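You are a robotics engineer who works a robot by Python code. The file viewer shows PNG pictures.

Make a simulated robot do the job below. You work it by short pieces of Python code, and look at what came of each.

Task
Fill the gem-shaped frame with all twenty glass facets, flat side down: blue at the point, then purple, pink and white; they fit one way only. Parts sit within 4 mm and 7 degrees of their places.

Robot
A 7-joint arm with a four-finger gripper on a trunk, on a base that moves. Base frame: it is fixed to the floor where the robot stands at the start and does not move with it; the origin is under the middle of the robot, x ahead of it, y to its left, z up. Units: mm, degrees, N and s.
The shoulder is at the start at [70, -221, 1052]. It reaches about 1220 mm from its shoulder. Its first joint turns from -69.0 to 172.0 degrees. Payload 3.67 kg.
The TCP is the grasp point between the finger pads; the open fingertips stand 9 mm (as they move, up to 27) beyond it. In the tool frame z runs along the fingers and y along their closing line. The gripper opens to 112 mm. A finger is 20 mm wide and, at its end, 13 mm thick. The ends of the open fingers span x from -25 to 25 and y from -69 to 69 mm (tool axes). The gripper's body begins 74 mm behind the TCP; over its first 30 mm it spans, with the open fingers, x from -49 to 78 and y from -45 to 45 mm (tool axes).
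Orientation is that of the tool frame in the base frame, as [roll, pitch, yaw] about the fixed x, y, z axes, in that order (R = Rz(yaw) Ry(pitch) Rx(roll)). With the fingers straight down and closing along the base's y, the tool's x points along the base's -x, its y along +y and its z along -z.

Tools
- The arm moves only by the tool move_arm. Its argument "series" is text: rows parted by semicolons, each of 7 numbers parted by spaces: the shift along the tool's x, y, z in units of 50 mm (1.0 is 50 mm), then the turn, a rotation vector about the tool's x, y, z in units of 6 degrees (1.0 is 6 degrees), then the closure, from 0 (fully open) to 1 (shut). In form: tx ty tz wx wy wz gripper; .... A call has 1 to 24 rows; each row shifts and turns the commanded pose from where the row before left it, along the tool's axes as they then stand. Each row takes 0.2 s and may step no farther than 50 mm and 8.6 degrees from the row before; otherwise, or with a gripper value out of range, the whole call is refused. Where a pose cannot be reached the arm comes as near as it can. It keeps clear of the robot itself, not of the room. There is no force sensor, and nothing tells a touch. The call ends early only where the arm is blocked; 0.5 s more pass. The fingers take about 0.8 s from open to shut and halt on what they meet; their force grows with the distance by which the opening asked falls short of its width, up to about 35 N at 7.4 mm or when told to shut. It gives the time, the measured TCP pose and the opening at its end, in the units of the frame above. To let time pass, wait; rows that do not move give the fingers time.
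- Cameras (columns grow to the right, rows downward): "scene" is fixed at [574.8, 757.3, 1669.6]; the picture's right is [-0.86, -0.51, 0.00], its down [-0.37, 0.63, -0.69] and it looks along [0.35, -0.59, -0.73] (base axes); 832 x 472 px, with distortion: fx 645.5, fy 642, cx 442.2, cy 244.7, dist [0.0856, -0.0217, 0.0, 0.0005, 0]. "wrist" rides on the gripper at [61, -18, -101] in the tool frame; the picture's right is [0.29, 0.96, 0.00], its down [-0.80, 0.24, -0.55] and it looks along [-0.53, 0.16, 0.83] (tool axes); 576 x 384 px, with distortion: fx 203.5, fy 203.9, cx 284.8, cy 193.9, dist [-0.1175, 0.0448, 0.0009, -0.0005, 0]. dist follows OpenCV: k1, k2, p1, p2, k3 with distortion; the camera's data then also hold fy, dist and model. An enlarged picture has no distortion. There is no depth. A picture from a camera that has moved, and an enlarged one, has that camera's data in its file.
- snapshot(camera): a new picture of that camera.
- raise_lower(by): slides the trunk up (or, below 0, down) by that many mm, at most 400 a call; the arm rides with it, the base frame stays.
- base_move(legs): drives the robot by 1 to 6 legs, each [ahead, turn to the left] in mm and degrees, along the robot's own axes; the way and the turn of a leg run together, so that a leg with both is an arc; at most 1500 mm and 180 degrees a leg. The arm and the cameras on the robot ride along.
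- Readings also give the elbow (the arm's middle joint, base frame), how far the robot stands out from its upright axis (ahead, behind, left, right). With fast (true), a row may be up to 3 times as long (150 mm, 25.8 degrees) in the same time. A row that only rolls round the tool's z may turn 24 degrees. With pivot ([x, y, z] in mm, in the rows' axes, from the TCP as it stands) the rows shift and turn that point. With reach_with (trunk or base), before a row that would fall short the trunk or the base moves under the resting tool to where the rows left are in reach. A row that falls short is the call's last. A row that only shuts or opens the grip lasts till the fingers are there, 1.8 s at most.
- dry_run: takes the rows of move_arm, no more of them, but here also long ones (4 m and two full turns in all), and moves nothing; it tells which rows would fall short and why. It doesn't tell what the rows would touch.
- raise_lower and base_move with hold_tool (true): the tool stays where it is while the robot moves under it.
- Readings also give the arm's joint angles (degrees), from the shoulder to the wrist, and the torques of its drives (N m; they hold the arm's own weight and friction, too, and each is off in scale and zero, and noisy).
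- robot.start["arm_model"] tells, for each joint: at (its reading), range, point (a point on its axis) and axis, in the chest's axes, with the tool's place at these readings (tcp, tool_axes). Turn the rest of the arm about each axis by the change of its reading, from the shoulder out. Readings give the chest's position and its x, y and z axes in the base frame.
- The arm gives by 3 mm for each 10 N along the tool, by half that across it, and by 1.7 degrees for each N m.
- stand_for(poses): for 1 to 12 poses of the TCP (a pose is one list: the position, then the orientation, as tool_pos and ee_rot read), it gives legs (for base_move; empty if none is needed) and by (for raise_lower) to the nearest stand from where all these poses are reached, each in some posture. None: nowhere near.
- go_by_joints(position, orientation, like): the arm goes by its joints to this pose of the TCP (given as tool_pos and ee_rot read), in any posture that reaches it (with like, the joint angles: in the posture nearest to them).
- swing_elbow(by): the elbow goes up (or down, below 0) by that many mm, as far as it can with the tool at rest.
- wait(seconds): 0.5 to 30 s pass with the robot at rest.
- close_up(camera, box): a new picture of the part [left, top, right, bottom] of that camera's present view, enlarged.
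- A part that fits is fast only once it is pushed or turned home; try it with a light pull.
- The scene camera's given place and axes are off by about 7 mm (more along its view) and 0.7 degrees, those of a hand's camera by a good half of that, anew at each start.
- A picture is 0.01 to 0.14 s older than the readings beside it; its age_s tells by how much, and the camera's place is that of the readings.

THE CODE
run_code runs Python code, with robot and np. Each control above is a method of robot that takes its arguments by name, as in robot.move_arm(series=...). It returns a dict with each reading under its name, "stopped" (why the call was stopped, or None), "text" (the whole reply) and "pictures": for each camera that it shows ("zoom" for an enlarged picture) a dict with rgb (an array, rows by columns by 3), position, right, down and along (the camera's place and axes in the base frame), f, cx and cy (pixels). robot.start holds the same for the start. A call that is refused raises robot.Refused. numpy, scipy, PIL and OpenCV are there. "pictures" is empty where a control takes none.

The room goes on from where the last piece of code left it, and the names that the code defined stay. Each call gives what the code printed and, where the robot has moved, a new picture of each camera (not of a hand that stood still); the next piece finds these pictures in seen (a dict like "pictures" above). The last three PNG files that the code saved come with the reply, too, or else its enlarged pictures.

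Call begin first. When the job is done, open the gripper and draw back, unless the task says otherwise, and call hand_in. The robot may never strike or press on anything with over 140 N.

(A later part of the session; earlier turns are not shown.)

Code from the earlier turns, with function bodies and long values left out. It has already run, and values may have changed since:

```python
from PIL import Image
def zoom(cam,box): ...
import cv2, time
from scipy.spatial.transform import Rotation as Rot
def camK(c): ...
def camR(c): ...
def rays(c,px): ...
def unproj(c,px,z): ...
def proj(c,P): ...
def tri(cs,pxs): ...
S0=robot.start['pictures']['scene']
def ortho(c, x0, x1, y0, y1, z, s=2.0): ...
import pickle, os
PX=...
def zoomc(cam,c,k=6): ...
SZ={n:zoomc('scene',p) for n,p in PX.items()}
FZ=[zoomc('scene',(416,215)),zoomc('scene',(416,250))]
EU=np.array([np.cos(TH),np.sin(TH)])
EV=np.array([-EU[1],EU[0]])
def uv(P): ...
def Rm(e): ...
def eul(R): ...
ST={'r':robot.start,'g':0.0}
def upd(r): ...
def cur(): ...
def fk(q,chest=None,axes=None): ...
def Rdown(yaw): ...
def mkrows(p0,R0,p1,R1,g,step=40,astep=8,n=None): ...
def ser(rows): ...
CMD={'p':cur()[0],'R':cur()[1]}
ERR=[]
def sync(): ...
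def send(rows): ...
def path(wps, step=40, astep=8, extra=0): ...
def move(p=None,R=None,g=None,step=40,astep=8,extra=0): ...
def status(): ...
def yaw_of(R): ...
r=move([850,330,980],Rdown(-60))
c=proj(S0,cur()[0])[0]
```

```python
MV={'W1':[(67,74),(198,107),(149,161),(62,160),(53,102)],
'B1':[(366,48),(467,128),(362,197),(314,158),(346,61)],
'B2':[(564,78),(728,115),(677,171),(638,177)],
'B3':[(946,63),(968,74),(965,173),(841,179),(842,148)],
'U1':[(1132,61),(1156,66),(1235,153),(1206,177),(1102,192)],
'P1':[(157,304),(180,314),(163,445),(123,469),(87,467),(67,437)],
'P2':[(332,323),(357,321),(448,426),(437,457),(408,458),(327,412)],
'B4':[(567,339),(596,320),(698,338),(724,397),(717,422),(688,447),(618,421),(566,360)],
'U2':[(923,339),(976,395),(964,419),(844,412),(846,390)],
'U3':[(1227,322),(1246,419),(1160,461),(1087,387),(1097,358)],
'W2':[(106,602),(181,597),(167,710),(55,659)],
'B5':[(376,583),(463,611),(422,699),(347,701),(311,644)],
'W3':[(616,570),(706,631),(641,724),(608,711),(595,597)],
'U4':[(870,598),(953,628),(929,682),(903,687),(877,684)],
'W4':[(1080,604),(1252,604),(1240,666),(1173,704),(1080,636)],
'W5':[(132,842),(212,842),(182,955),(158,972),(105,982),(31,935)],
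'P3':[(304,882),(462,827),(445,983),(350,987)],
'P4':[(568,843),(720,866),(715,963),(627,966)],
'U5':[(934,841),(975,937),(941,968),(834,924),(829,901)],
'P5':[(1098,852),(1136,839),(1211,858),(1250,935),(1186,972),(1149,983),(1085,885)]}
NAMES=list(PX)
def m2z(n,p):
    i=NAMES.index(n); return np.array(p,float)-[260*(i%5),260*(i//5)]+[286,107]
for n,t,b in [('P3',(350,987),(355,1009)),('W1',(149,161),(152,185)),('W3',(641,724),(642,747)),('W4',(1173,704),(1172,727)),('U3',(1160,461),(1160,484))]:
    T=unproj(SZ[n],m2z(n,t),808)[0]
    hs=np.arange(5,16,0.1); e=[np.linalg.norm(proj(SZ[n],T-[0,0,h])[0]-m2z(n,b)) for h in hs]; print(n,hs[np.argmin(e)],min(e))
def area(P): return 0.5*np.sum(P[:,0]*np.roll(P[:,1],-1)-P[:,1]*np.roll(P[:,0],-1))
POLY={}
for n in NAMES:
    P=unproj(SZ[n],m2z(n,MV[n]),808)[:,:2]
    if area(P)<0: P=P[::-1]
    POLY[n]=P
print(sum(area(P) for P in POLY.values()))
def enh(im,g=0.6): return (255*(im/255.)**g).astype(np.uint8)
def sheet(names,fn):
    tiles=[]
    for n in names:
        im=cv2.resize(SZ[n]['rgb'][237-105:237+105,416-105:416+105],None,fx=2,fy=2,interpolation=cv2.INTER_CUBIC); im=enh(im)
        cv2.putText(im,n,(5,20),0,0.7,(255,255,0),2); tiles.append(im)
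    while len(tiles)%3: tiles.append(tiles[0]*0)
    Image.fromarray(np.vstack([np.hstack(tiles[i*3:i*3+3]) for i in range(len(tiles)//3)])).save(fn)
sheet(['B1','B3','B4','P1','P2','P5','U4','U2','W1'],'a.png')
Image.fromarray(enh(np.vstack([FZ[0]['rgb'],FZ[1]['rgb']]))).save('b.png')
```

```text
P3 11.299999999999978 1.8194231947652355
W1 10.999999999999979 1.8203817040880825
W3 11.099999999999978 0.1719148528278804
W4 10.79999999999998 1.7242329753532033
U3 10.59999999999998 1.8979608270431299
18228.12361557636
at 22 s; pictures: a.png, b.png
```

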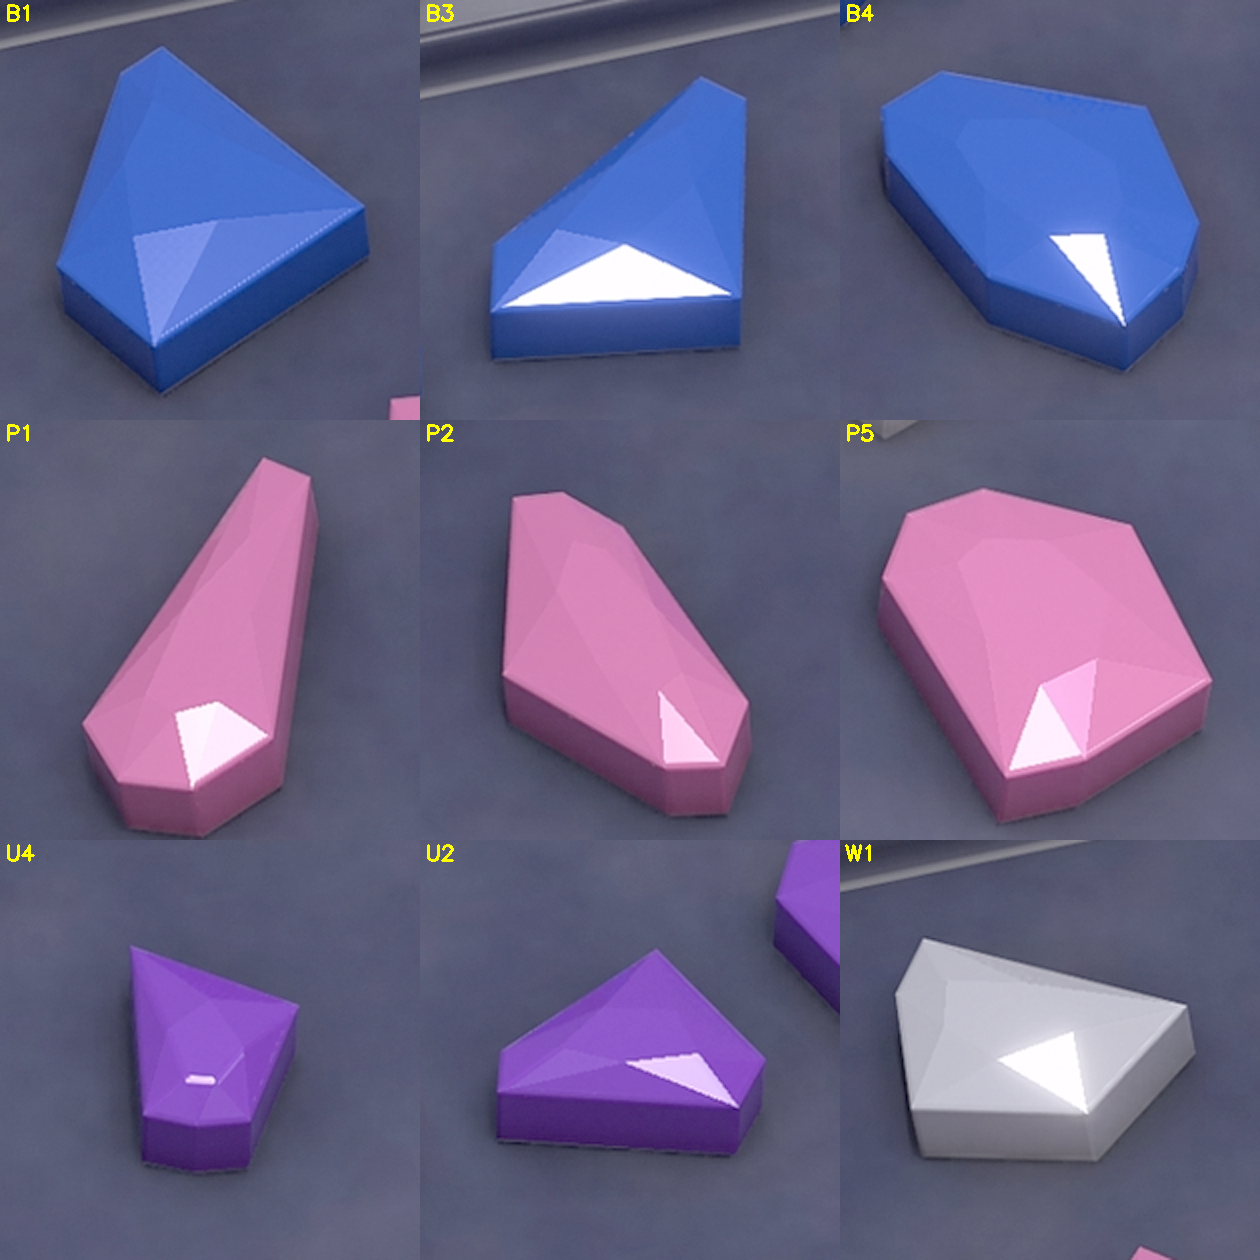

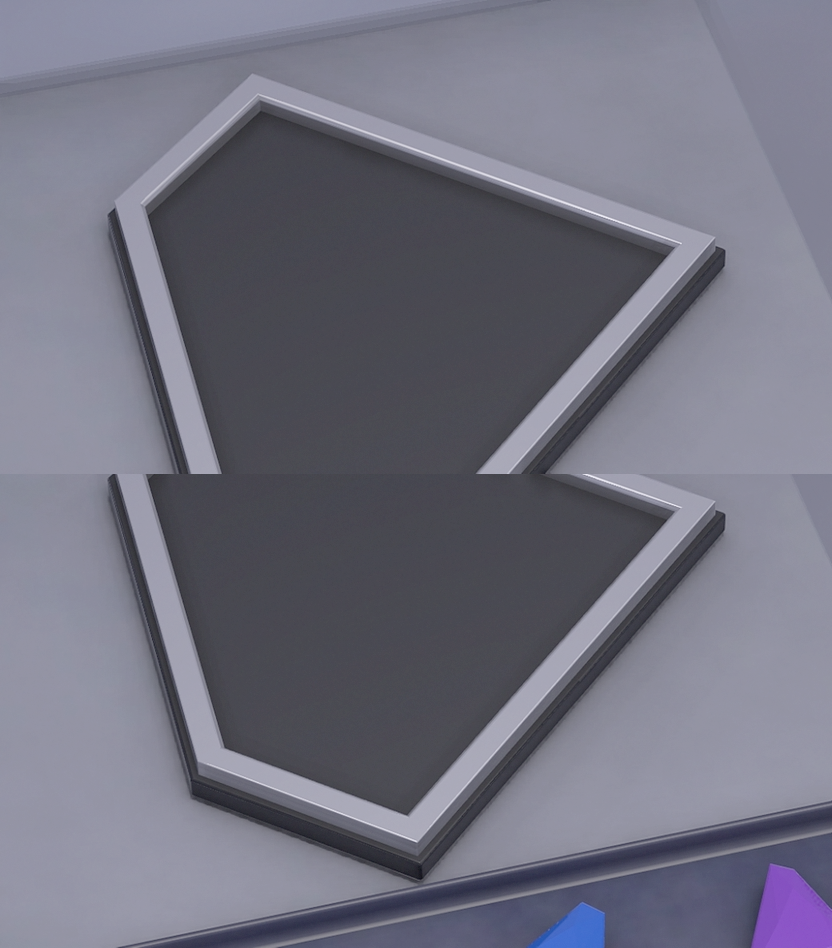

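```python
CMD['yaw']=-60.
def go(p=None,yaw=None,g=None,step=40,extra=0,astep=8):
    p0=CMD['p']; p=p0 if p is None else np.array(p,float); y0=CMD['yaw']; yaw=y0 if yaw is None else yaw
    k=int(max(1,np.ceil(abs(yaw-y0)/120)))
    w=[(p0+(p-p0)*(i+1)/k,Rdown(y0+(yaw-y0)*(i+1)/k),g) for i in range(k)]
    CMD['yaw']=yaw
    r=path(w,step,astep,extra)
    if 'out of reach' in r['text']:
        print(r['text']); sync(); CMD['yaw']=yaw+((yaw_of(CMD['R'])-yaw+180)%360-180); raise RuntimeError('short')
    return r
def xy(u,v): return u*EU+v*EV
VIEWS=[]
def grab(boxes=([144,0,432,192],),tag=''):
    p,R=cur(); v={'p':p,'R':R,'w':ST['r']['width'],'ims':[zoom('wrist',list(b)) for b in boxes],'full':ST['r']['pictures'].get('wrist'),'tag':tag,'q':ST['r']['joint angles'],'cmd':(CMD['p'].copy(),CMD['R'].copy())}
    VIEWS.append(v); return v
def look_at(c,yaw,z):
    # put point c about 10 deg ahead of the camera's nadir
    R=Rdown(yaw); off=R@np.array([61-0.2*(z+101-805),-18,0]); return [c[0]-off[0],c[1]-off[1],z]
for (u,v),yaw,z in [((750,-400),-45,900),((830,-400),0,900),((920,-400),45,890),((920,-520),-20,890),((830,-520),-90,900),((740,-520),-135,890)]:
    go(look_at(xy(u,v),yaw,z),yaw,0.0,extra=2); status(); grab(tag='tray')
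Image.fromarray(np.vstack([np.hstack([VIEWS[i*2+j]['ims'][0]['rgb'] for j in range(2)]) for i in range(3)])).save('a.png')
```

```text
t 23.4 pos [837.6, 252.1, 902.7] rot [-179.9, 0.1, 135.1] w 111.7 q [145.2, 27.3, 27.0, 118.0, 129.1, 50.2, -57.2] elb uvz [ 425. -598.] 1414.0 err [-1.02 -1.39  2.7 ] [-0.14 -0.    0.1 ]
t 25.4 pos [887.7, 330.0, 900.2] rot [-179.6, 0.0, -180.0] w 111.7 q [133.2, 27.8, 39.5, 105.5, 124.4, 59.8, -99.6] elb uvz [ 491. -621.] 1349.0 err [-0.54 -1.34  0.2 ] [-0.4  0.   0. ]
t 27.3 pos [935.5, 406.2, 889.2] rot [-179.9, 0.1, -135.1] w 111.7 q [122.1, 25.1, 49.6, 92.1, 120.4, 66.8, -145.1] elb uvz [ 557. -609.] 1284.2 err [ 2.01 -1.02 -0.8 ] [-0.   -0.14 -0.1 ]
t 29.7 pos [1042.7, 304.2, 890.0] rot [-179.9, -0.2, 159.9] w 111.7 q [127.0, 28.5, 36.0, 86.4, 128.7, 63.8, -97.7] elb uvz [ 518. -634.] 1301.6 err [-0.97  1.71  0.  ] [-0.03  0.22 -0.1 ]
t 32.2 pos [969.6, 207.4, 901.0] rot [-180.0, 0.4, 89.8] w 111.7 q [143.2, 26.9, 17.5, 104.3, 137.5, 51.7, -31.8] elb uvz [ 439. -606.] 1399.6 err [-0.59 -0.2   1.  ] [-0.4  0.  -0.2]
t 34.3 pos [884.8, 135.3, 888.4] rot [179.9, 0.0, 45.4] w 111.7 q [152.9, 23.8, 5.8, 120.0, 140.9, 39.9, 10.5] elb uvz [ 386. -572.] 1461.3 err [-0.34 -0.23 -1.6 ] [-0.07 -0.07  0.4 ]
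at 34 s; pictures: scene, wrist, a.png
```

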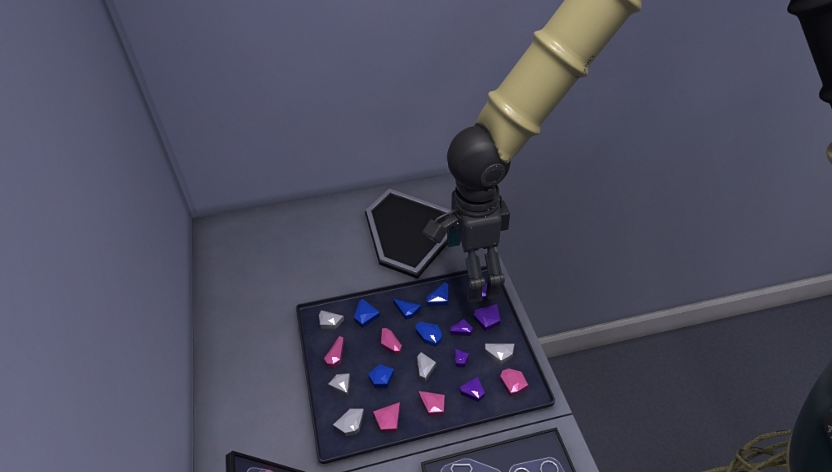

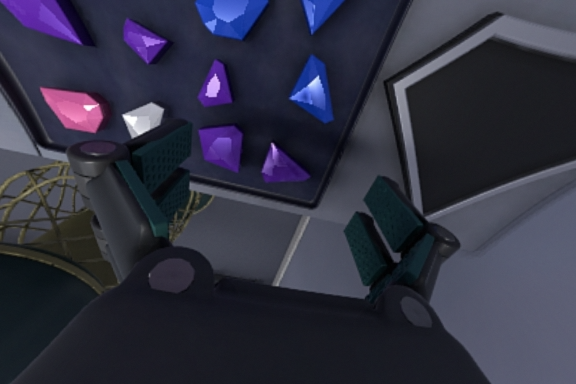

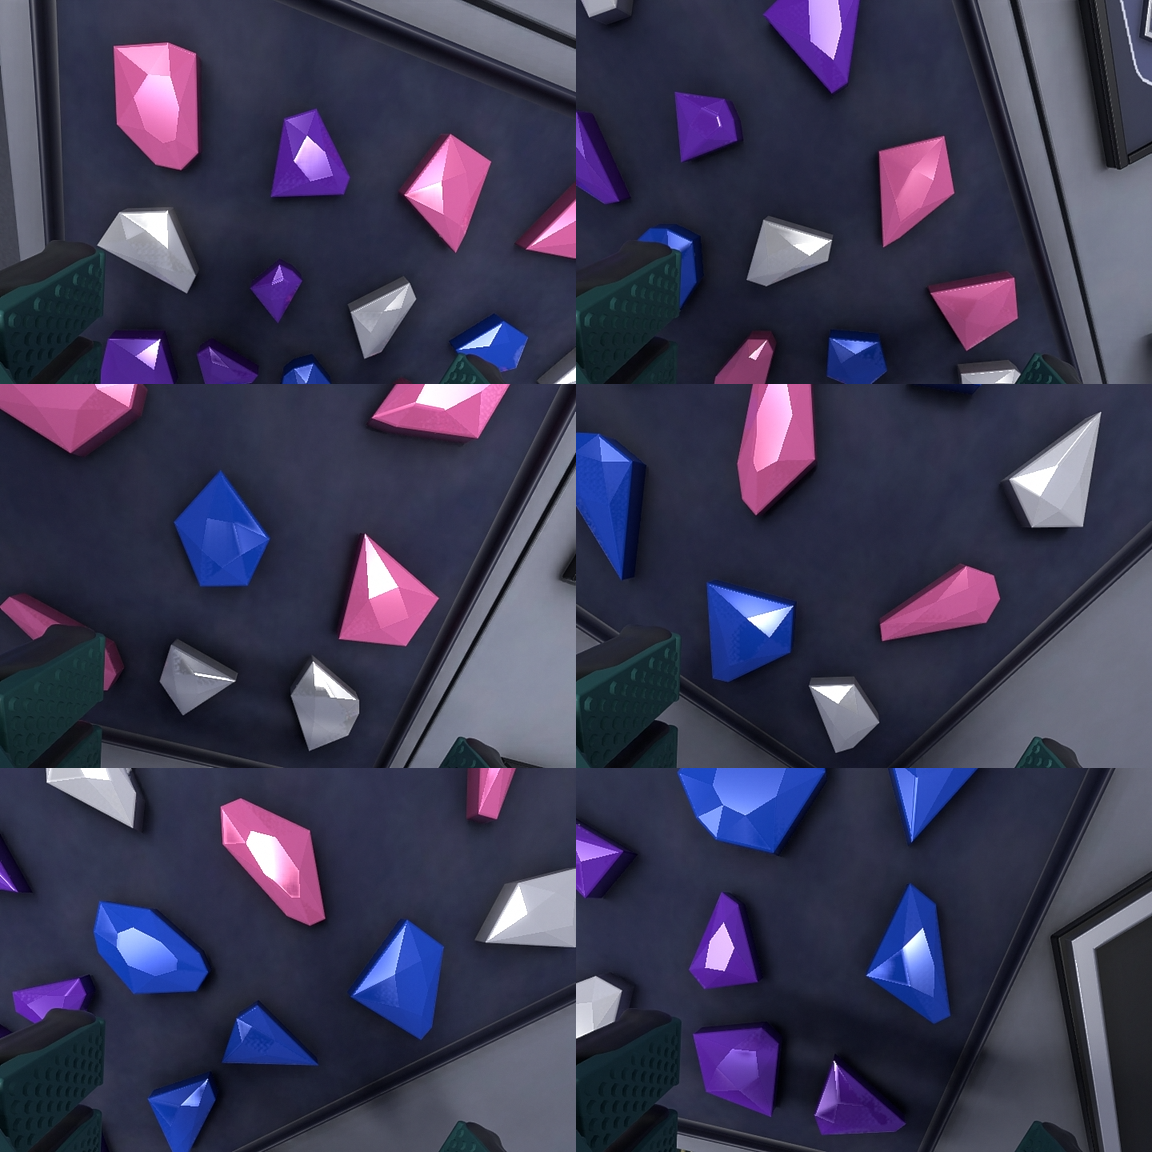

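```python
for (u,v),yaw,z in [((720,-470),-190,900),((830,-450),-230,930),((930,-450),-150,930),((900,-370),-100,900),((770,-700),-130,920),((790,-730),-220,920),((780,-680),-45,920),((790,-640),30,960),((760,-520),10,900)]:
    p=look_at(xy(u,v),yaw,z); assert uv(np.array(p))[0,1]>-740,uv(np.array(p))
    go(p,yaw,0.0,extra=2); status(); grab(tag='cal')
Image.fromarray(np.vstack([np.hstack([VIEWS[6+i*3+j]['ims'][0]['rgb'] for j in range(3)]) for i in range(3)])).save('a.png')
pickle.dump(VIEWS,open('views.pkl','wb'))
```

```text
t 36.2 pos [813.6, 172.1, 900.2] rot [179.9, -0.3, -10.1] w 111.7 q [155.5, 20.9, 11.0, 126.6, 139.6, 38.5, 75.1] elb uvz [ 381. -541.] 1480.3 err [-1.32  0.27  0.2 ] [-0.15 -0.28 -0.1 ]
t 38.8 pos [877.1, 277.8, 929.7] rot [179.7, 0.0, -50.1] w 111.7 q [146.8, 19.0, 21.2, 110.5, 143.0, 48.8, 115.0] elb uvz [ 450. -538.] 1445.8 err [-1.13 -1.1  -0.3 ] [-0.19  0.23 -0.1 ]
t 41.6 pos [967.1, 324.8, 930.5] rot [180.0, 0.0, 30.1] w 111.7 q [131.5, 28.6, 39.2, 95.3, 127.1, 64.4, 41.1] elb uvz [ 495. -625.] 1340.2 err [-0.34 -1.54  0.5 ] [-0.   0.   0.1]
t 43.7 pos [906.7, 358.7, 899.3] rot [-179.9, 0.2, 80.0] w 111.7 q [126.0, 29.6, 47.8, 100.5, 119.1, 65.6, 2.4] elb uvz [ 517. -635.] 1306.2 err [-1.21 -1.06 -0.7 ] [-0.18  0.13 -0.  ]
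t 46.4 pos [1045.7, 32.9, 921.5] rot [179.8, 0.2, 50.1] w 111.7 q [141.0, 56.8, 30.5, 100.4, 113.1, 73.7, 5.9] elb uvz [ 294. -768.] 1267.5 err [ 4.49 -2.51  1.5 ] [-0.28 -0.02  0.1 ]
t 49.6 pos [1049.2, 51.2, 920.3] rot [179.9, 0.1, -39.9] w 111.7 q [145.0, 47.7, 19.7, 99.3, 122.7, 65.2, 91.7] elb uvz [ 326. -732.] 1326.5 err [ 0.12 -0.38  0.3 ] [-0.01  0.14  0.1 ]
t 54.4 pos [1055.8, 79.9, 920.5] rot [-179.9, -0.1, 134.8] w 111.7 q [131.2, 56.1, 43.0, 97.3, 110.5, 77.2, -75.5] elb uvz [ 332. -775.] 1237.4 err [-1.07 -1.99  0.5 ] [ 0.    0.14 -0.2 ]
t 57.2 pos [1008.4, 135.6, 960.7] rot [-179.9, 0.1, -150.2] w 111.7 q [129.1, 54.8, 52.0, 101.4, 110.1, 81.7, -142.3] elb uvz [ 346. -770.] 1238.1 err [-1.06 -1.77  0.7 ] [-0.04 -0.14 -0.2 ]
t 58.6 pos [921.1, 201.4, 901.0] rot [180.0, 0.2, -170.1] w 111.7 q [127.4, 49.7, 49.9, 111.5, 108.6, 73.1, -109.5] elb uvz [ 386. -751.] 1252.2 err [-0.47  0.51  1.  ] [ 0.03 -0.2  -0.1 ]
at 59 s; pictures: scene, wrist, a.png
```

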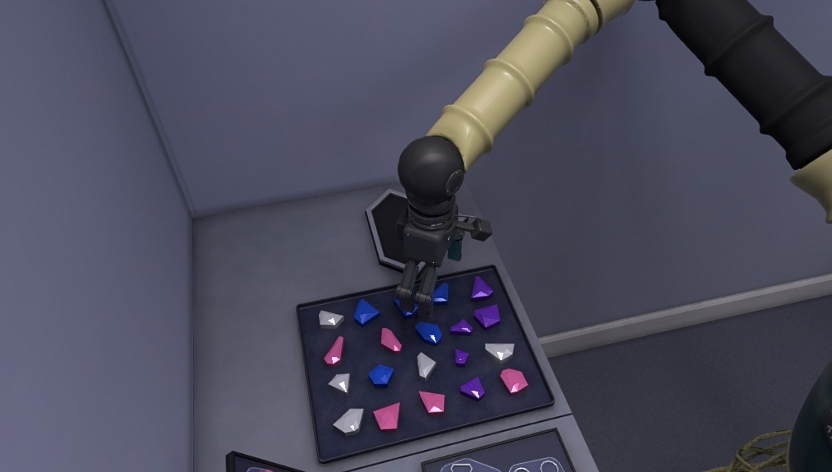

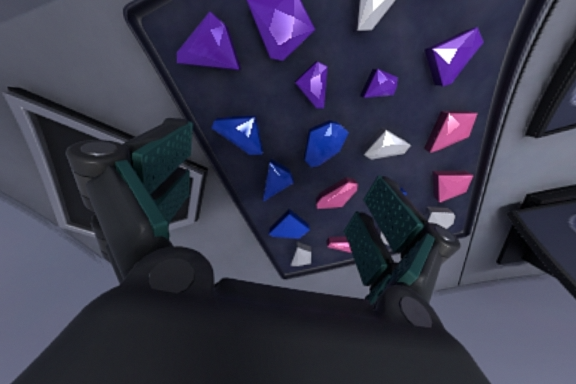

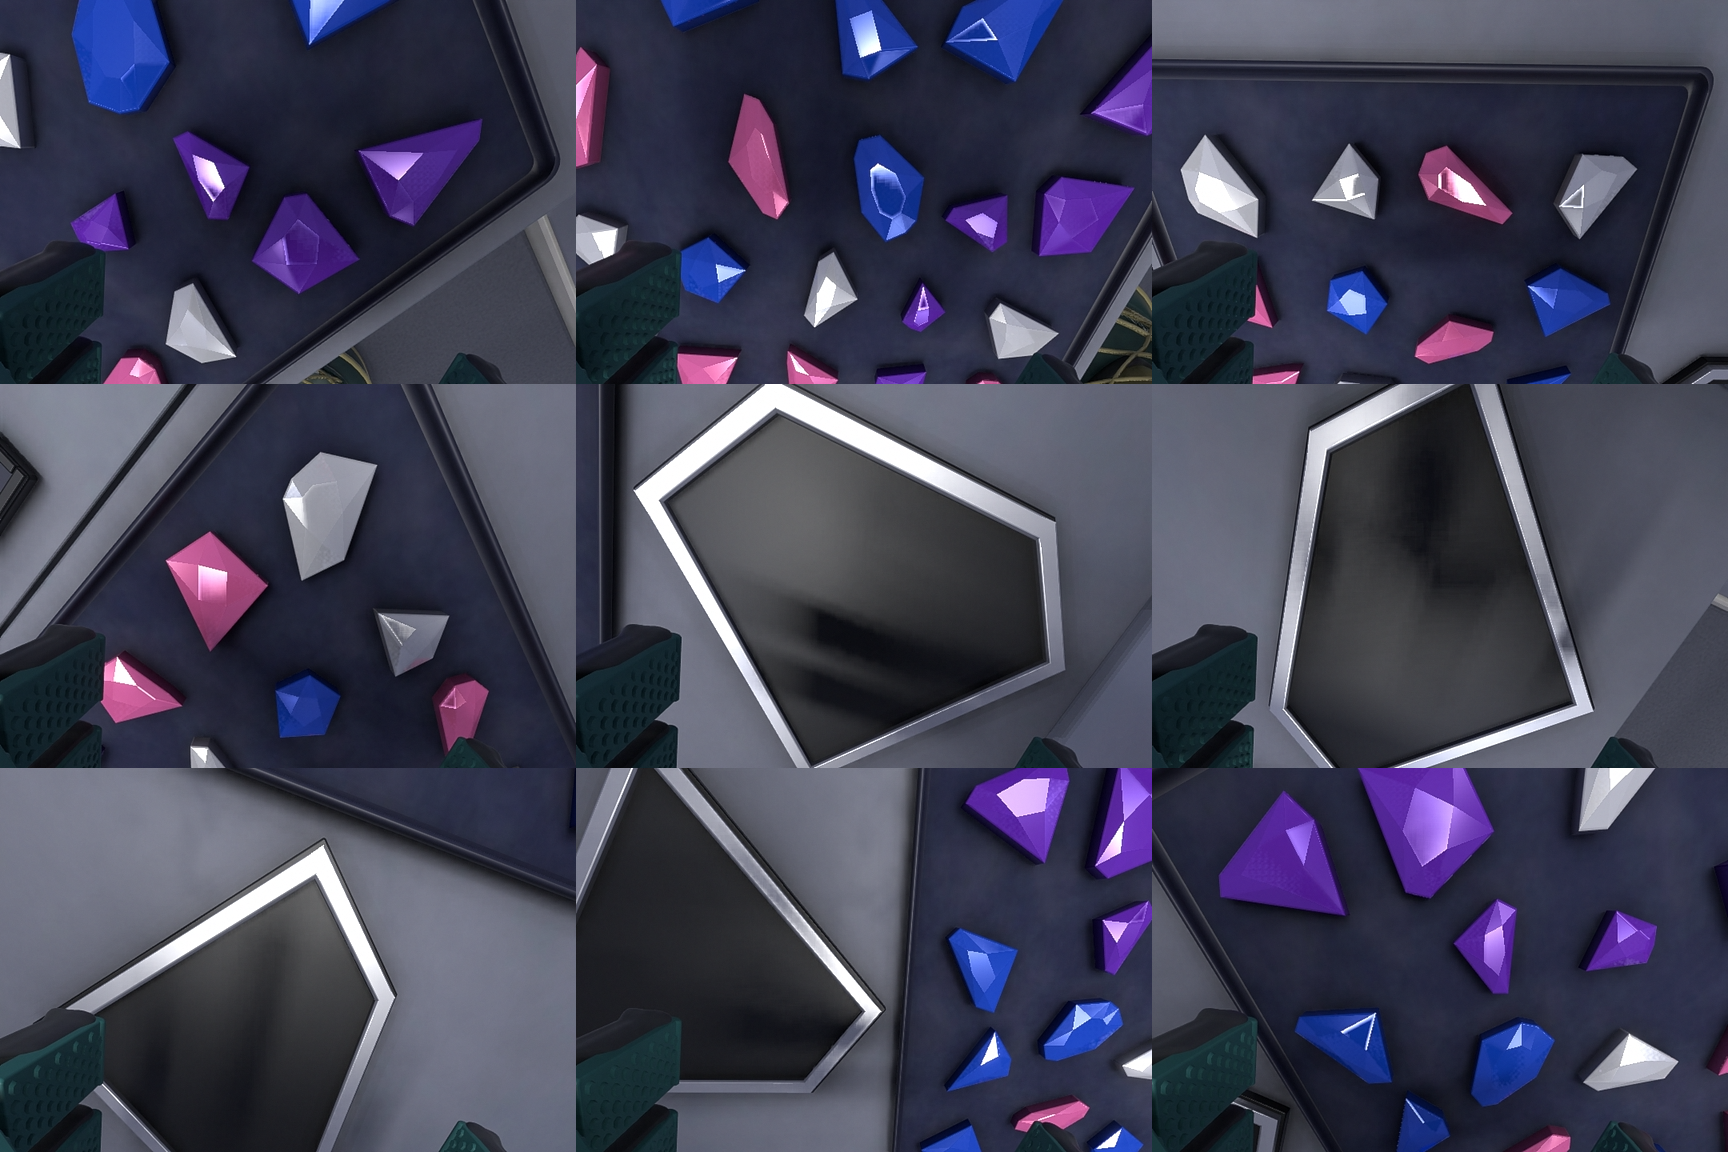

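```python
r=upd(robot.swing_elbow(by=200)); status()
MV['P2']=[(332,323),(357,321),(386,338),(448,426),(437,457),(408,458),(327,412)]
P=unproj(SZ['P2'],m2z('P2',MV['P2']),808)[:,:2]; POLY['P2']=P if area(P)>0 else P[::-1]
from scipy.optimize import least_squares
from scipy.ndimage import map_coordinates, gaussian_filter
def rv2R(r): return Rot.from_rotvec(r,degrees=True).as_matrix()
# nominal hand-eye from the data of the pictures
Ts=[];Rs=[]
for v in VIEWS:
    c=v['ims'][0]; Ts.append(v['R'].T@(c['position']-v['p'])); Rs.append(v['R'].T@camR(c))
HT0=np.mean(Ts,0); HR0=Rot.from_matrix(Rs).mean().as_matrix(); print(HT0,np.std(Ts,0),HR0.T)
SC0=(np.array(S0['position']),camR(S0))
def pin(C,R,im,P):
    Q=(P-C)@R; return Q[:,:2]/Q[:,2:]*im['f']+[im['cx'],im['cy']]
def unpin(C,R,im,px,z):
    px=np.atleast_2d(np.array(px,float)); v=np.c_[(px-[im['cx'],im['cy']])/im['f'],np.ones(len(px))]@R.T
    return C+v*((z-C[2])/v[:,2])[:,None]
def wcam(p,R,he,d=np.zeros(6)):
    R=rv2R(d[3:])@R; p=p+d[:3]
    return p+R@(HT0+he[:3]), R@rv2R(he[3:])@HR0
def scam(sc): return SC0[0]+sc[:3], rv2R(sc[3:])@SC0[1]
def score(rgb,col):
    a=rgb.astype(np.float32); R,G,B=a[...,0],a[...,1],a[...,2]
    if col=='B': return np.maximum(B-R, G-30)
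    if col=='U': return np.maximum(B-G, G-30)
    if col=='P': return np.maximum(1.5*(R-G)+20, G-50)
    return R
def cent(P):
    x,y=P[:,0],P[:,1];x1,y1=np.roll(x,-1),np.roll(y,-1);c=x*y1-x1*y
    return np.array([((x+x1)*c).sum(),((y+y1)*c).sum()])/(3*c.sum())
GM=np.zeros((384,576),np.uint8)
cv2.fillPoly(GM,[np.array([(0,250),(50,234),(112,244),(112,384),(0,384)]),np.array([(432,384),(455,346),(490,355),(515,384)])],1)
def blobs(im,mask=None):
    m=(im['rgb'].max(2)>95).astype(np.uint8); m=cv2.morphologyEx(m,cv2.MORPH_OPEN,np.ones((3,3)))
    n,l,st,ce=cv2.connectedComponentsWithStats(m); out=[]
    bad=set(np.r_[l[0],l[-1],l[:,0],l[:,-1]])
    if mask is not None: bad|=set(l[mask>0])
    return [ce[i] for i in range(1,n) if i not in bad and st[i,4]>600 and st[i,4]<25000]
OB=[]
for k,v in enumerate(VIEWS):
    im=v['ims'][0]; C,R=wcam(v['p'],v['R'],np.zeros(6))
    for b in blobs(im,GM):
        X=unpin(C,R,im,b,806)[0,:2]; d=[np.linalg.norm(cent(POLY[n])-X) for n in NAMES]
        if min(d)<25: OB.append((k,int(np.argmin(d)),b))
for i,n in enumerate(NAMES):
    bs=np.array(blobs(SZ[n])); OB.append((-1,i,bs[np.argmin(np.linalg.norm(bs-[416,237],axis=1))]))
print(len(OB))
nV=len(VIEWS)
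def res0(x):
    he,sc,z=x[:6],x[6:12],x[12]; X=np.c_[x[13:53].reshape(20,2),np.full(20,z)]; D=x[53:].reshape(nV,6)
    cams=[wcam(v['p'],v['R'],he,D[k]) for k,v in enumerate(VIEWS)]+[scam(sc)]
    r=[(pin(*cams[k],VIEWS[k]['ims'][0] if k>=0 else SZ[NAMES[i]],X[i:i+1])[0]-b)/2 for k,i,b in OB]
    return np.r_[np.ravel(r),he/[4,4,4,.4,.4,.4],sc/[7,7,7,.7,.7,.7],(D/[.5,.5,.5,.15,.15,.15]).ravel()]
x0=np.r_[np.zeros(12),806,np.ravel([cent(POLY[n]) for n in NAMES]),np.zeros(6*nV)]
s=least_squares(res0,x0,loss='soft_l1',max_nfev=15); X0=s.x
print(s.x[:6],s.x[6:12],s.x[12],np.std(s.fun[:2*len(OB)])*2)
```

```text
t 60.8 pos [921.1, 201.3, 900.6] rot [179.9, 0.1, -170.1] w 111.7 q [148.0, 20.8, 11.4, 111.5, 144.8, 43.9, -134.4] elb uvz [ 434. -557.] 1446.5 err [-0.47  0.51  1.  ] [ 0.03 -0.2  -0.1 ]
[  61.2   -18.32 -101.5 ] [0.84 0.84 0.54] [[ 0.29  0.96 -0.  ]
 [-0.8   0.24 -0.55]
 [-0.53  0.16  0.83]]
75
[-0.39  1.79  3.75 -0.38  0.71  0.19] [-0.07  0.13  0.04 -0.07  0.02 -0.01] 809.7338321425443 2.377604375260214
at 61 s; pictures: scene, wrist
```

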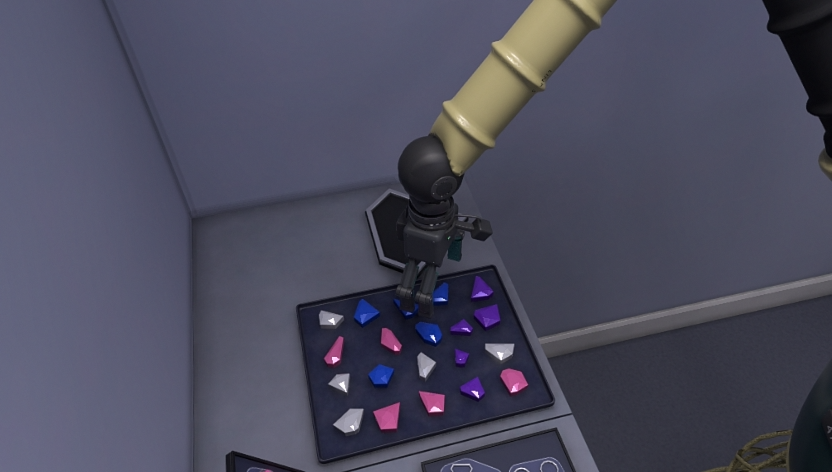

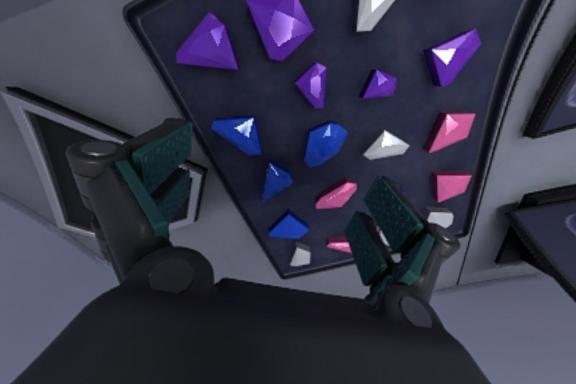

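```python
for v in VIEWS:
    c=v['ims'][0]; f=v['full']
    print(v['R'].T@(c['position']-v['p']), v['R'].T@(f['position']-v['p']), Rot.from_matrix(camR(c)@camR(f).T).as_rotvec(degrees=True), Rot.from_matrix(v['R'].T@camR(f)@HR0.T).as_rotvec(degrees=True))
print(X0[53:].reshape(-1,6))
for i in range(3):
    r=upd(robot.wait(seconds=0.5)); s_=robot.snapshot(camera='wrist'); print(r['tool_pos'],r['ee_rot'],s_['pictures']['wrist']['position'],s_.keys())
```

```text
Traceback (most recent call last):
  File "code17", line 4, in <module>
    print(v['R'].T@(c['position']-v['p']), v['R'].T@(f['position']-v['p']), Rot.from_matrix(camR(c)@camR(f).T).as_rotvec(degrees=True), Rot.from_matrix(v['R'].T@camR(f)@HR0.T).as_rotvec(degrees=True))
                                                     ~^^^^^^^^^^^^
TypeError: 'NoneType' object is not subscriptable
at 61 s; pictures: none, as the robot has not moved
```

```python
for k,v in enumerate(VIEWS):
    c=v['ims'][0]
    print(v['R'].T@(c['position']-v['p']), Rot.from_matrix(v['R'].T@camR(c)@HR0.T).as_rotvec(degrees=True), X0[53:].reshape(-1,6)[k])
for dp in ([0,60,0],[40,0,0],[0,-2,0],[0,0,-2]):
    r=go(CMD['p']+dp); print('cmd',CMD['p'],r['t'],r['tool_pos'],r['ee_rot'])
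    for i in range(3):
        s_=robot.snapshot(camera='wrist'); r=upd(robot.wait(seconds=0.5)); print('   ',s_['pictures']['wrist']['position'],r['t'],r['tool_pos'],r['ee_rot'],r['chest position'])
print(s_.keys())
```

```text
[  60.67  -18.31 -101.17] [-0.1   0.05  0.01] [ 0.47 -0.13 -0.2  -0.01 -0.08 -0.01]
[  63.    -19.51 -100.97] [-0.15 -0.09 -0.03] [ 0.51  0.2  -0.05  0.02 -0.09 -0.  ]
[  61.45  -17.11 -101.98] [ 0.15  0.11 -0.11] [ 1.07  0.02  0.02  0.   -0.25  0.02]
[  59.88  -18.23 -101.76] [ 0.03 -0.08 -0.07] [ 1.32 -0.51 -0.01 -0.15 -0.44 -0.01]
[  60.54  -17.81 -100.73] [ 0.07  0.06 -0.17] [ 1.1  -0.34  0.   -0.04 -0.43 -0.09]
[  60.58  -17.43 -101.53] [ 0.2  -0.06  0.13] [ 0.91 -0.22 -0.12 -0.08 -0.17 -0.04]
[  61.67  -18.13 -102.01] [-0.13 -0.03 -0.09] [ 1.06 -0.59 -0.11 -0.13 -0.33 -0.02]
[  61.55  -19.3  -102.4 ] [-0.   -0.05 -0.15] [ 1.41  0.07 -0.33 -0.02 -0.93  0.08]
[  62.15  -16.68 -102.3 ] [0.08 0.06 0.09] [ 1.54  0.41 -0.22  0.2  -0.86 -0.01]
[  61.33  -18.36 -101.08] [-0.04 -0.04  0.07] [ 0.86  0.4  -0.02  0.06 -0.25 -0.02]
[  60.2   -18.73 -101.08] [-0.02  0.07  0.06] [-0. -0.  0. -0. -0.  0.]
[  62.07  -17.98 -101.94] [ 0.07 -0.05 -0.04] [ 0. -0. -0. -0.  0. -0.]
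[  60.    -18.84 -101.76] [-0.04  0.   -0.01] [-0. -0. -0.  0.  0.  0.]
[  61.46  -18.46 -100.98] [-0.06 -0.02  0.19] [ 0.57 -0.08 -0.12 -0.06 -0.43 -0.05]
[  61.39  -19.88 -100.81] [-0.03  0.08  0.12] [ 0.7  -0.65 -0.29 -0.32 -0.22  0.08]
cmd [921.57 260.89 900.  ] 61.7 [919.7, 262.6, 900.3] [-179.6, -0.2, -170.1]
    [ 864.1  233.3 1001.3] 62.2 [920.0, 262.1, 900.2] [-180.0, 0.0, -170.1] [191.6, 91.0, 1052.2]
    [ 864.2  232.1 1000.9] 62.7 [919.9, 262.1, 900.3] [-180.0, 0.0, -170.1] [191.6, 91.2, 1052.2]
    [ 864.1  232.2 1000.9] 63.2 [919.9, 262.1, 900.3] [-180.0, 0.0, -170.1] [191.5, 91.2, 1052.2]
cmd [961.57 260.89 900.  ] 63.8 [961.7, 260.5, 902.2] [-179.9, -0.2, -170.0]
    [ 904.5  230.7 1002.5] 64.3 [960.3, 260.8, 900.5] [-179.8, 0.0, -170.1] [191.1, 91.3, 1051.9]
    [ 904.   231.6 1002. ] 64.8 [960.7, 260.7, 900.0] [-179.8, 0.0, -170.1] [191.6, 91.2, 1051.9]
    [ 904.4  231.4 1001.6] 65.3 [960.7, 260.6, 900.0] [-179.8, 0.0, -170.1] [191.6, 91.1, 1051.9]
cmd [961.57 258.89 900.  ] 65.8 [961.2, 257.3, 901.9] [-179.8, 0.0, -170.1]
    [ 904.   229.6 1001.1] 66.3 [961.2, 257.3, 901.8] [-179.8, 0.0, -170.1] [191.5, 91.1, 1051.9]
    [ 904.   229.6 1001.1] 66.8 [961.3, 257.3, 901.8] [-179.8, 0.0, -170.1] [191.6, 91.1, 1051.9]
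    [ 904.1  229.6 1001. ] 67.3 [961.3, 257.3, 901.8] [-179.8, 0.0, -170.1] [191.6, 91.1, 1051.9]
cmd [961.57 258.89 898.  ] 67.8 [961.8, 257.6, 897.6] [-179.8, 0.0, -170.1]
    [905.1 227.4 999.3] 68.3 [961.6, 257.6, 897.8] [-179.8, 0.0, -170.1] [191.6, 91.1, 1051.9]
    [904.9 227.4 999.5] 68.8 [961.6, 257.7, 897.9] [-179.8, 0.0, -170.1] [191.5, 91.2, 1051.9]
    [904.9 227.5 999.6] 69.3 [961.6, 257.7, 897.9] [-179.8, 0.0, -170.1] [191.6, 91.1, 1051.9]
dict_keys(['stopped', 'text', 'taken', 'pictures'])
at 69 s; pictures: scene, wrist
```

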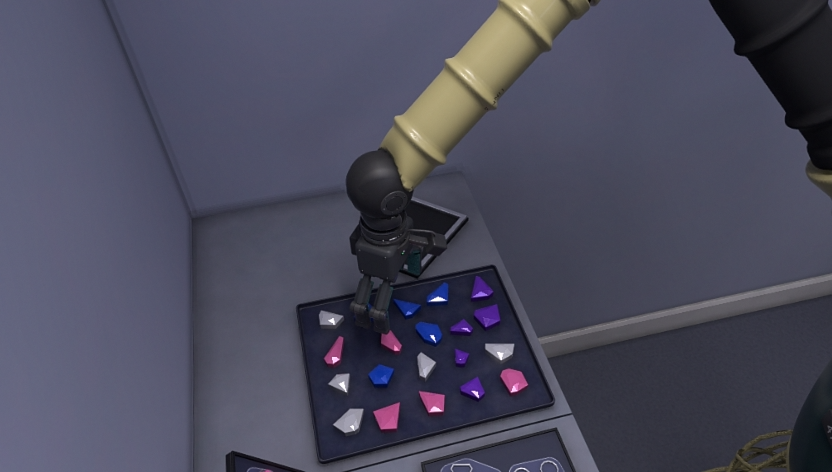

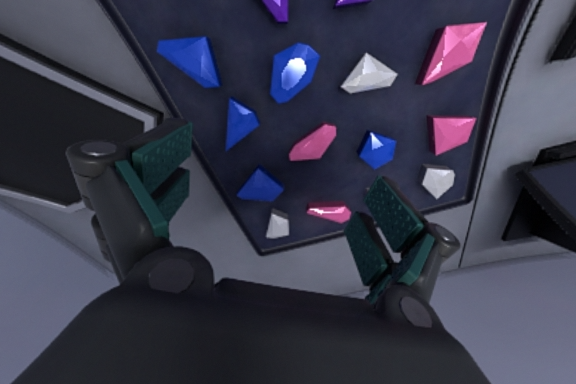

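```python
from scipy.sparse import lil_matrix
def find_edge(S,a,b,w,mask=None,trim=2.0,minlen=7,thr=8):
    # a->b projected edge, outside = direction nrm ; returns two points on the measured edge and weight
    d=b-a; L=np.linalg.norm(d)
    if L<minlen: return None
    t=d/L; nrm=np.array([-t[1],t[0]])
    ss=np.linspace(trim,L-trim,int(max(3,min(25,L/2)))); ws=np.arange(-w,w+.01,0.25)
    pts=a+ss[:,None,None]*t+ws[None,:,None]*nrm
    H,W=S.shape
    ok=(pts[...,0].min(1)>1)&(pts[...,0].max(1)<W-2)&(pts[...,1].min(1)>1)&(pts[...,1].max(1)<H-2)
    if mask is not None: ok&=map_coordinates(mask,[pts[...,1],pts[...,0]],order=0,mode='nearest').max(1)==0
    if ok.sum()<max(3,0.5*len(ss)): return None
    pts=pts[ok]; ss=ss[ok]
    pr=map_coordinates(S,[pts[...,1],pts[...,0]],order=1)
    g=-np.gradient(gaussian_filter(pr,(0,2)),axis=1)*4
    j=g[:,1:-1].argmax(1)+1; i=np.arange(len(j)); gm=g[i,j]
    den=g[i,j-1]-2*gm+g[i,j+1]; o=ws[j]+0.25*np.clip(0.5*(g[i,j-1]-g[i,j+1])/np.where(abs(den)<1e-6,-1e-6,den),-1,1)
    good=(gm>thr)&(j>1)&(j<len(ws)-2)
    if good.sum()<max(3,0.5*len(ss)): return None
    ss,o=ss[good],o[good]; A=np.c_[np.ones(len(ss)),(ss-ss.mean())/L]; c=np.array([np.median(o),0])
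    for it in range(6):
        wt=1/(1+((o-A@c)/0.5)**2); c=np.linalg.solve(A.T@(A*wt[:,None])+np.diag([1e-6,0.003]),A.T@(o*wt))
    inl=np.abs(o-A@c)<0.7
    if inl.mean()<0.6: return None
    s2=ss.mean()+np.array([-1,1])*ss.std()
    return a+s2[:,None]*t+(c[0]+c[1]*(s2-ss.mean())/L)[:,None]*nrm, min(1.0,np.sqrt(inl.sum()/12))
def clipscore(rgb,col):
    return np.minimum(score(rgb,col),{'B':95,'U':80,'P':100,'W':110}[col])
def sil_levels(P,C):
    e=np.roll(P,-1,0)-P; n=np.c_[e[:,1],-e[:,0]]; return ((C[:2]-P)*n).sum(1)>0   # True: side face visible -> bottom edge
NI=np.cumsum([0]+[len(POLY[n]) for n in NAMES]); NVX=NI[-1]
# initial polygons
he,sc=X0[:6],X0[6:12]; zt=X0[12]+2.5
PV=[]
for n in NAMES:
    P=unpin(*scam(sc),SZ[n],m2z(n,MV[n]),zt)[:,:2]; PV.append(P if area(P)>0 else P[::-1])
xb=np.r_[he,sc,zt-11,11,0,0,X0[53:],np.vstack(PV).ravel()]
def unpack(x): return x[:6],x[6:12],x[12],x[13],x[14:16],x[16:16+6*nV].reshape(nV,6),x[16+6*nV:].reshape(-1,2)
PIV=np.array([950,200,800.])
def vcam(k,x):
    he,sc,z0,h,tl,D,V=unpack(x)
    if k<0: return scam(sc)
    v=VIEWS[k]; c=v['ims'][0]; Rt=camR(c)@HR0.T; pt=c['position']-Rt@HT0
    pt=0.6*pt+0.4*v['p']; Rt=Rot.from_matrix([Rt,v['R']]).mean().as_matrix()
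    T=rv2R([tl[0],tl[1],0]); return wcam(PIV+T@(pt-PIV),T@Rt,he,D[k])
def measure(x,w):
    he,sc,z0,h,tl,D,V=unpack(x); M=[]
    for k in list(range(nV))+[-1]:
        C,R=vcam(k,x); SS={}
        for i,n in enumerate(NAMES):
            im=VIEWS[k]['ims'][0] if k>=0 else SZ[n]
            P=V[NI[i]:NI[i+1]]
            if ((np.r_[P.mean(0),z0]-C)@R)[2]<30: continue
            if k<0 or n[0] not in SS: SS[n[0]]=clipscore(im['rgb'],n[0])
            lv=sil_levels(P,C)
            for j in range(len(P)):
                j2=(j+1)%len(P); z=z0 if lv[j] else z0+h
                ab=pin(C,R,im,np.c_[P[[j,j2]],[z,z]])
                m=find_edge(SS[n[0]],ab[0],ab[1],w,GM if k>=0 else None)
                if m is not None:
                    for q in m[0]: M.append((k,NI[i]+j,NI[i]+j2,0 if lv[j] else 1,(q[0]-im['cx'])/im['f'],(q[1]-im['cy'])/im['f'],im['f']*m[1]))
    return np.array(M)
def resb(x,M):
    he,sc,z0,h,tl,D,V=unpack(x); cams=[vcam(k,x) for k in list(range(nV))+[-1]]
    Cs=np.array([c[0] for c in cams]);Rs=np.array([c[1] for c in cams]); k=M[:,0].astype(int); z=z0+h*M[:,3]
    A=np.einsum('ni,nij->nj',np.c_[V[M[:,1].astype(int)],z]-Cs[k],Rs[k]); B=np.einsum('ni,nij->nj',np.c_[V[M[:,2].astype(int)],z]-Cs[k],Rs[k])
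    l=np.cross(A,B); d=(l[:,0]*M[:,4]+l[:,1]*M[:,5]+l[:,2])/np.hypot(l[:,0],l[:,1])*M[:,6]
    return np.r_[d/0.4,he/[4,4,4,.4,.4,.4],sc/[7,7,7,.7,.7,.7],tl/0.3,(D/[.5,.5,.5,.12,.12,.12]).ravel()]
def gn(f,x,nrob,it=5,eps=1e-3):
    for _ in range(it):
        r=f(x); J=np.array([(f(x+eps*e)-r)/eps for e in np.eye(len(x))]).T
        w=np.ones(len(r)); w[:nrob]=1/(1+(r[:nrob]/1.5)**2)
        for _2 in range(6):
            H=J.T@(J*w[:,None])+1e-3*np.eye(len(x)); dx=-np.linalg.solve(H,J.T@(r*w)); rr=r+J@dx; w[:nrob]=1/(1+(rr[:nrob]/1.5)**2)
        x=x+dx
    return x,np.linalg.inv(H)
t=time.time()
for w in (7,4,2.5):
    M=measure(xb,w); xb,COV=gn(lambda x:resb(x,M),xb,len(M),2); r=resb(xb,M)[:len(M)]*0.4
    print(len(M),np.median(abs(r)),xb[:16],time.time()-t)
print(np.sqrt(np.diag(COV))[:16]); print(unpack(xb)[5])
```

```text
1020 0.17706000171856756 [  3.76   1.34  -0.31  -0.3   -0.2    0.07   2.31  -3.67  -1.93  -0.19   0.17   0.05 807.76  10.94  -0.03  -0.11] 3.204204559326172
996 0.15769307106211328 [  4.08   1.25  -0.08  -0.32  -0.29   0.06   1.87  -4.72  -1.3   -0.13   0.17   0.09 807.6   11.     0.    -0.09] 6.193216562271118
978 0.1456328804474648 [  3.99   1.24  -0.08  -0.32  -0.26   0.06   2.01  -4.72  -1.34  -0.13   0.17   0.09 807.57  10.98  -0.    -0.09] 9.27753233909607
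[0.23 0.23 3.41 0.05 0.06 0.09 1.09 1.04 3.52 0.04 0.04 0.08 3.44 0.07 0.05 0.05]
[[-0.7   0.02 -0.14  0.1  -0.07  0.09]
 [ 0.14  1.09  0.8   0.04 -0.01 -0.02]
 [ 0.27 -0.11  0.05 -0.01 -0.04  0.06]
 [-0.55 -0.43 -0.73 -0.03  0.05  0.04]
 [ 0.04  0.23 -0.69 -0.03  0.01 -0.03]
 [-0.19  0.06  0.26 -0.06  0.04 -0.05]
 [ 0.22 -0.46  0.37 -0.04 -0.02 -0.01]
 [ 0.35 -0.38 -0.34 -0.04 -0.04  0.09]
 [-1.02  0.33 -0.17  0.15  0.06 -0.06]
 [ 0.83 -0.56  0.44 -0.05 -0.13  0.02]
 [-0.   -0.    0.   -0.   -0.    0.  ]
 [ 0.   -0.   -0.   -0.    0.   -0.  ]
 [-0.   -0.   -0.    0.    0.    0.  ]
 [ 0.8  -0.38  0.35 -0.02 -0.02 -0.05]
 [-0.22  0.61 -0.21 -0.04 -0.02 -0.08]]
at 69 s; pictures: none, as the robot has not moved
```

```python
HE,SCc,Z0,HG,TL,_,V=unpack(xb)
POLY={n:V[NI[i]:NI[i+1]].copy() for i,n in enumerate(NAMES)}
def settle(t=0.5): return upd(robot.wait(seconds=t))
def elbow_up():
    if uv(np.array(ST['r']['elbow']))[0,1]<-660: upd(robot.swing_elbow(by=250))
p=look_at(xy(770,-700),-130,960); go(p,-130); settle(); status(); v=grab(boxes=([144,0,432,192],[180,30,324,126],[280,30,424,126],[220,90,364,186]),tag='frame')
Image.fromarray(enh(np.vstack([np.hstack([v['ims'][i*2+j]['rgb'] for j in range(2)]) for i in range(2)]),0.8)).save('a.png')
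```

```text
t 74.0 pos [1045.6, 40.2, 959.6] rot [180.0, 0.0, 49.9] w 111.7 q [152.6, 33.8, 3.0, 99.1, 141.9, 56.9, -11.2] elb uvz [ 348. -647.] 1421.4 err [-1.65 -0.94  1.3 ] [ 0.14  0.01 -0.3 ]
at 74 s; pictures: scene, wrist, a.png
```

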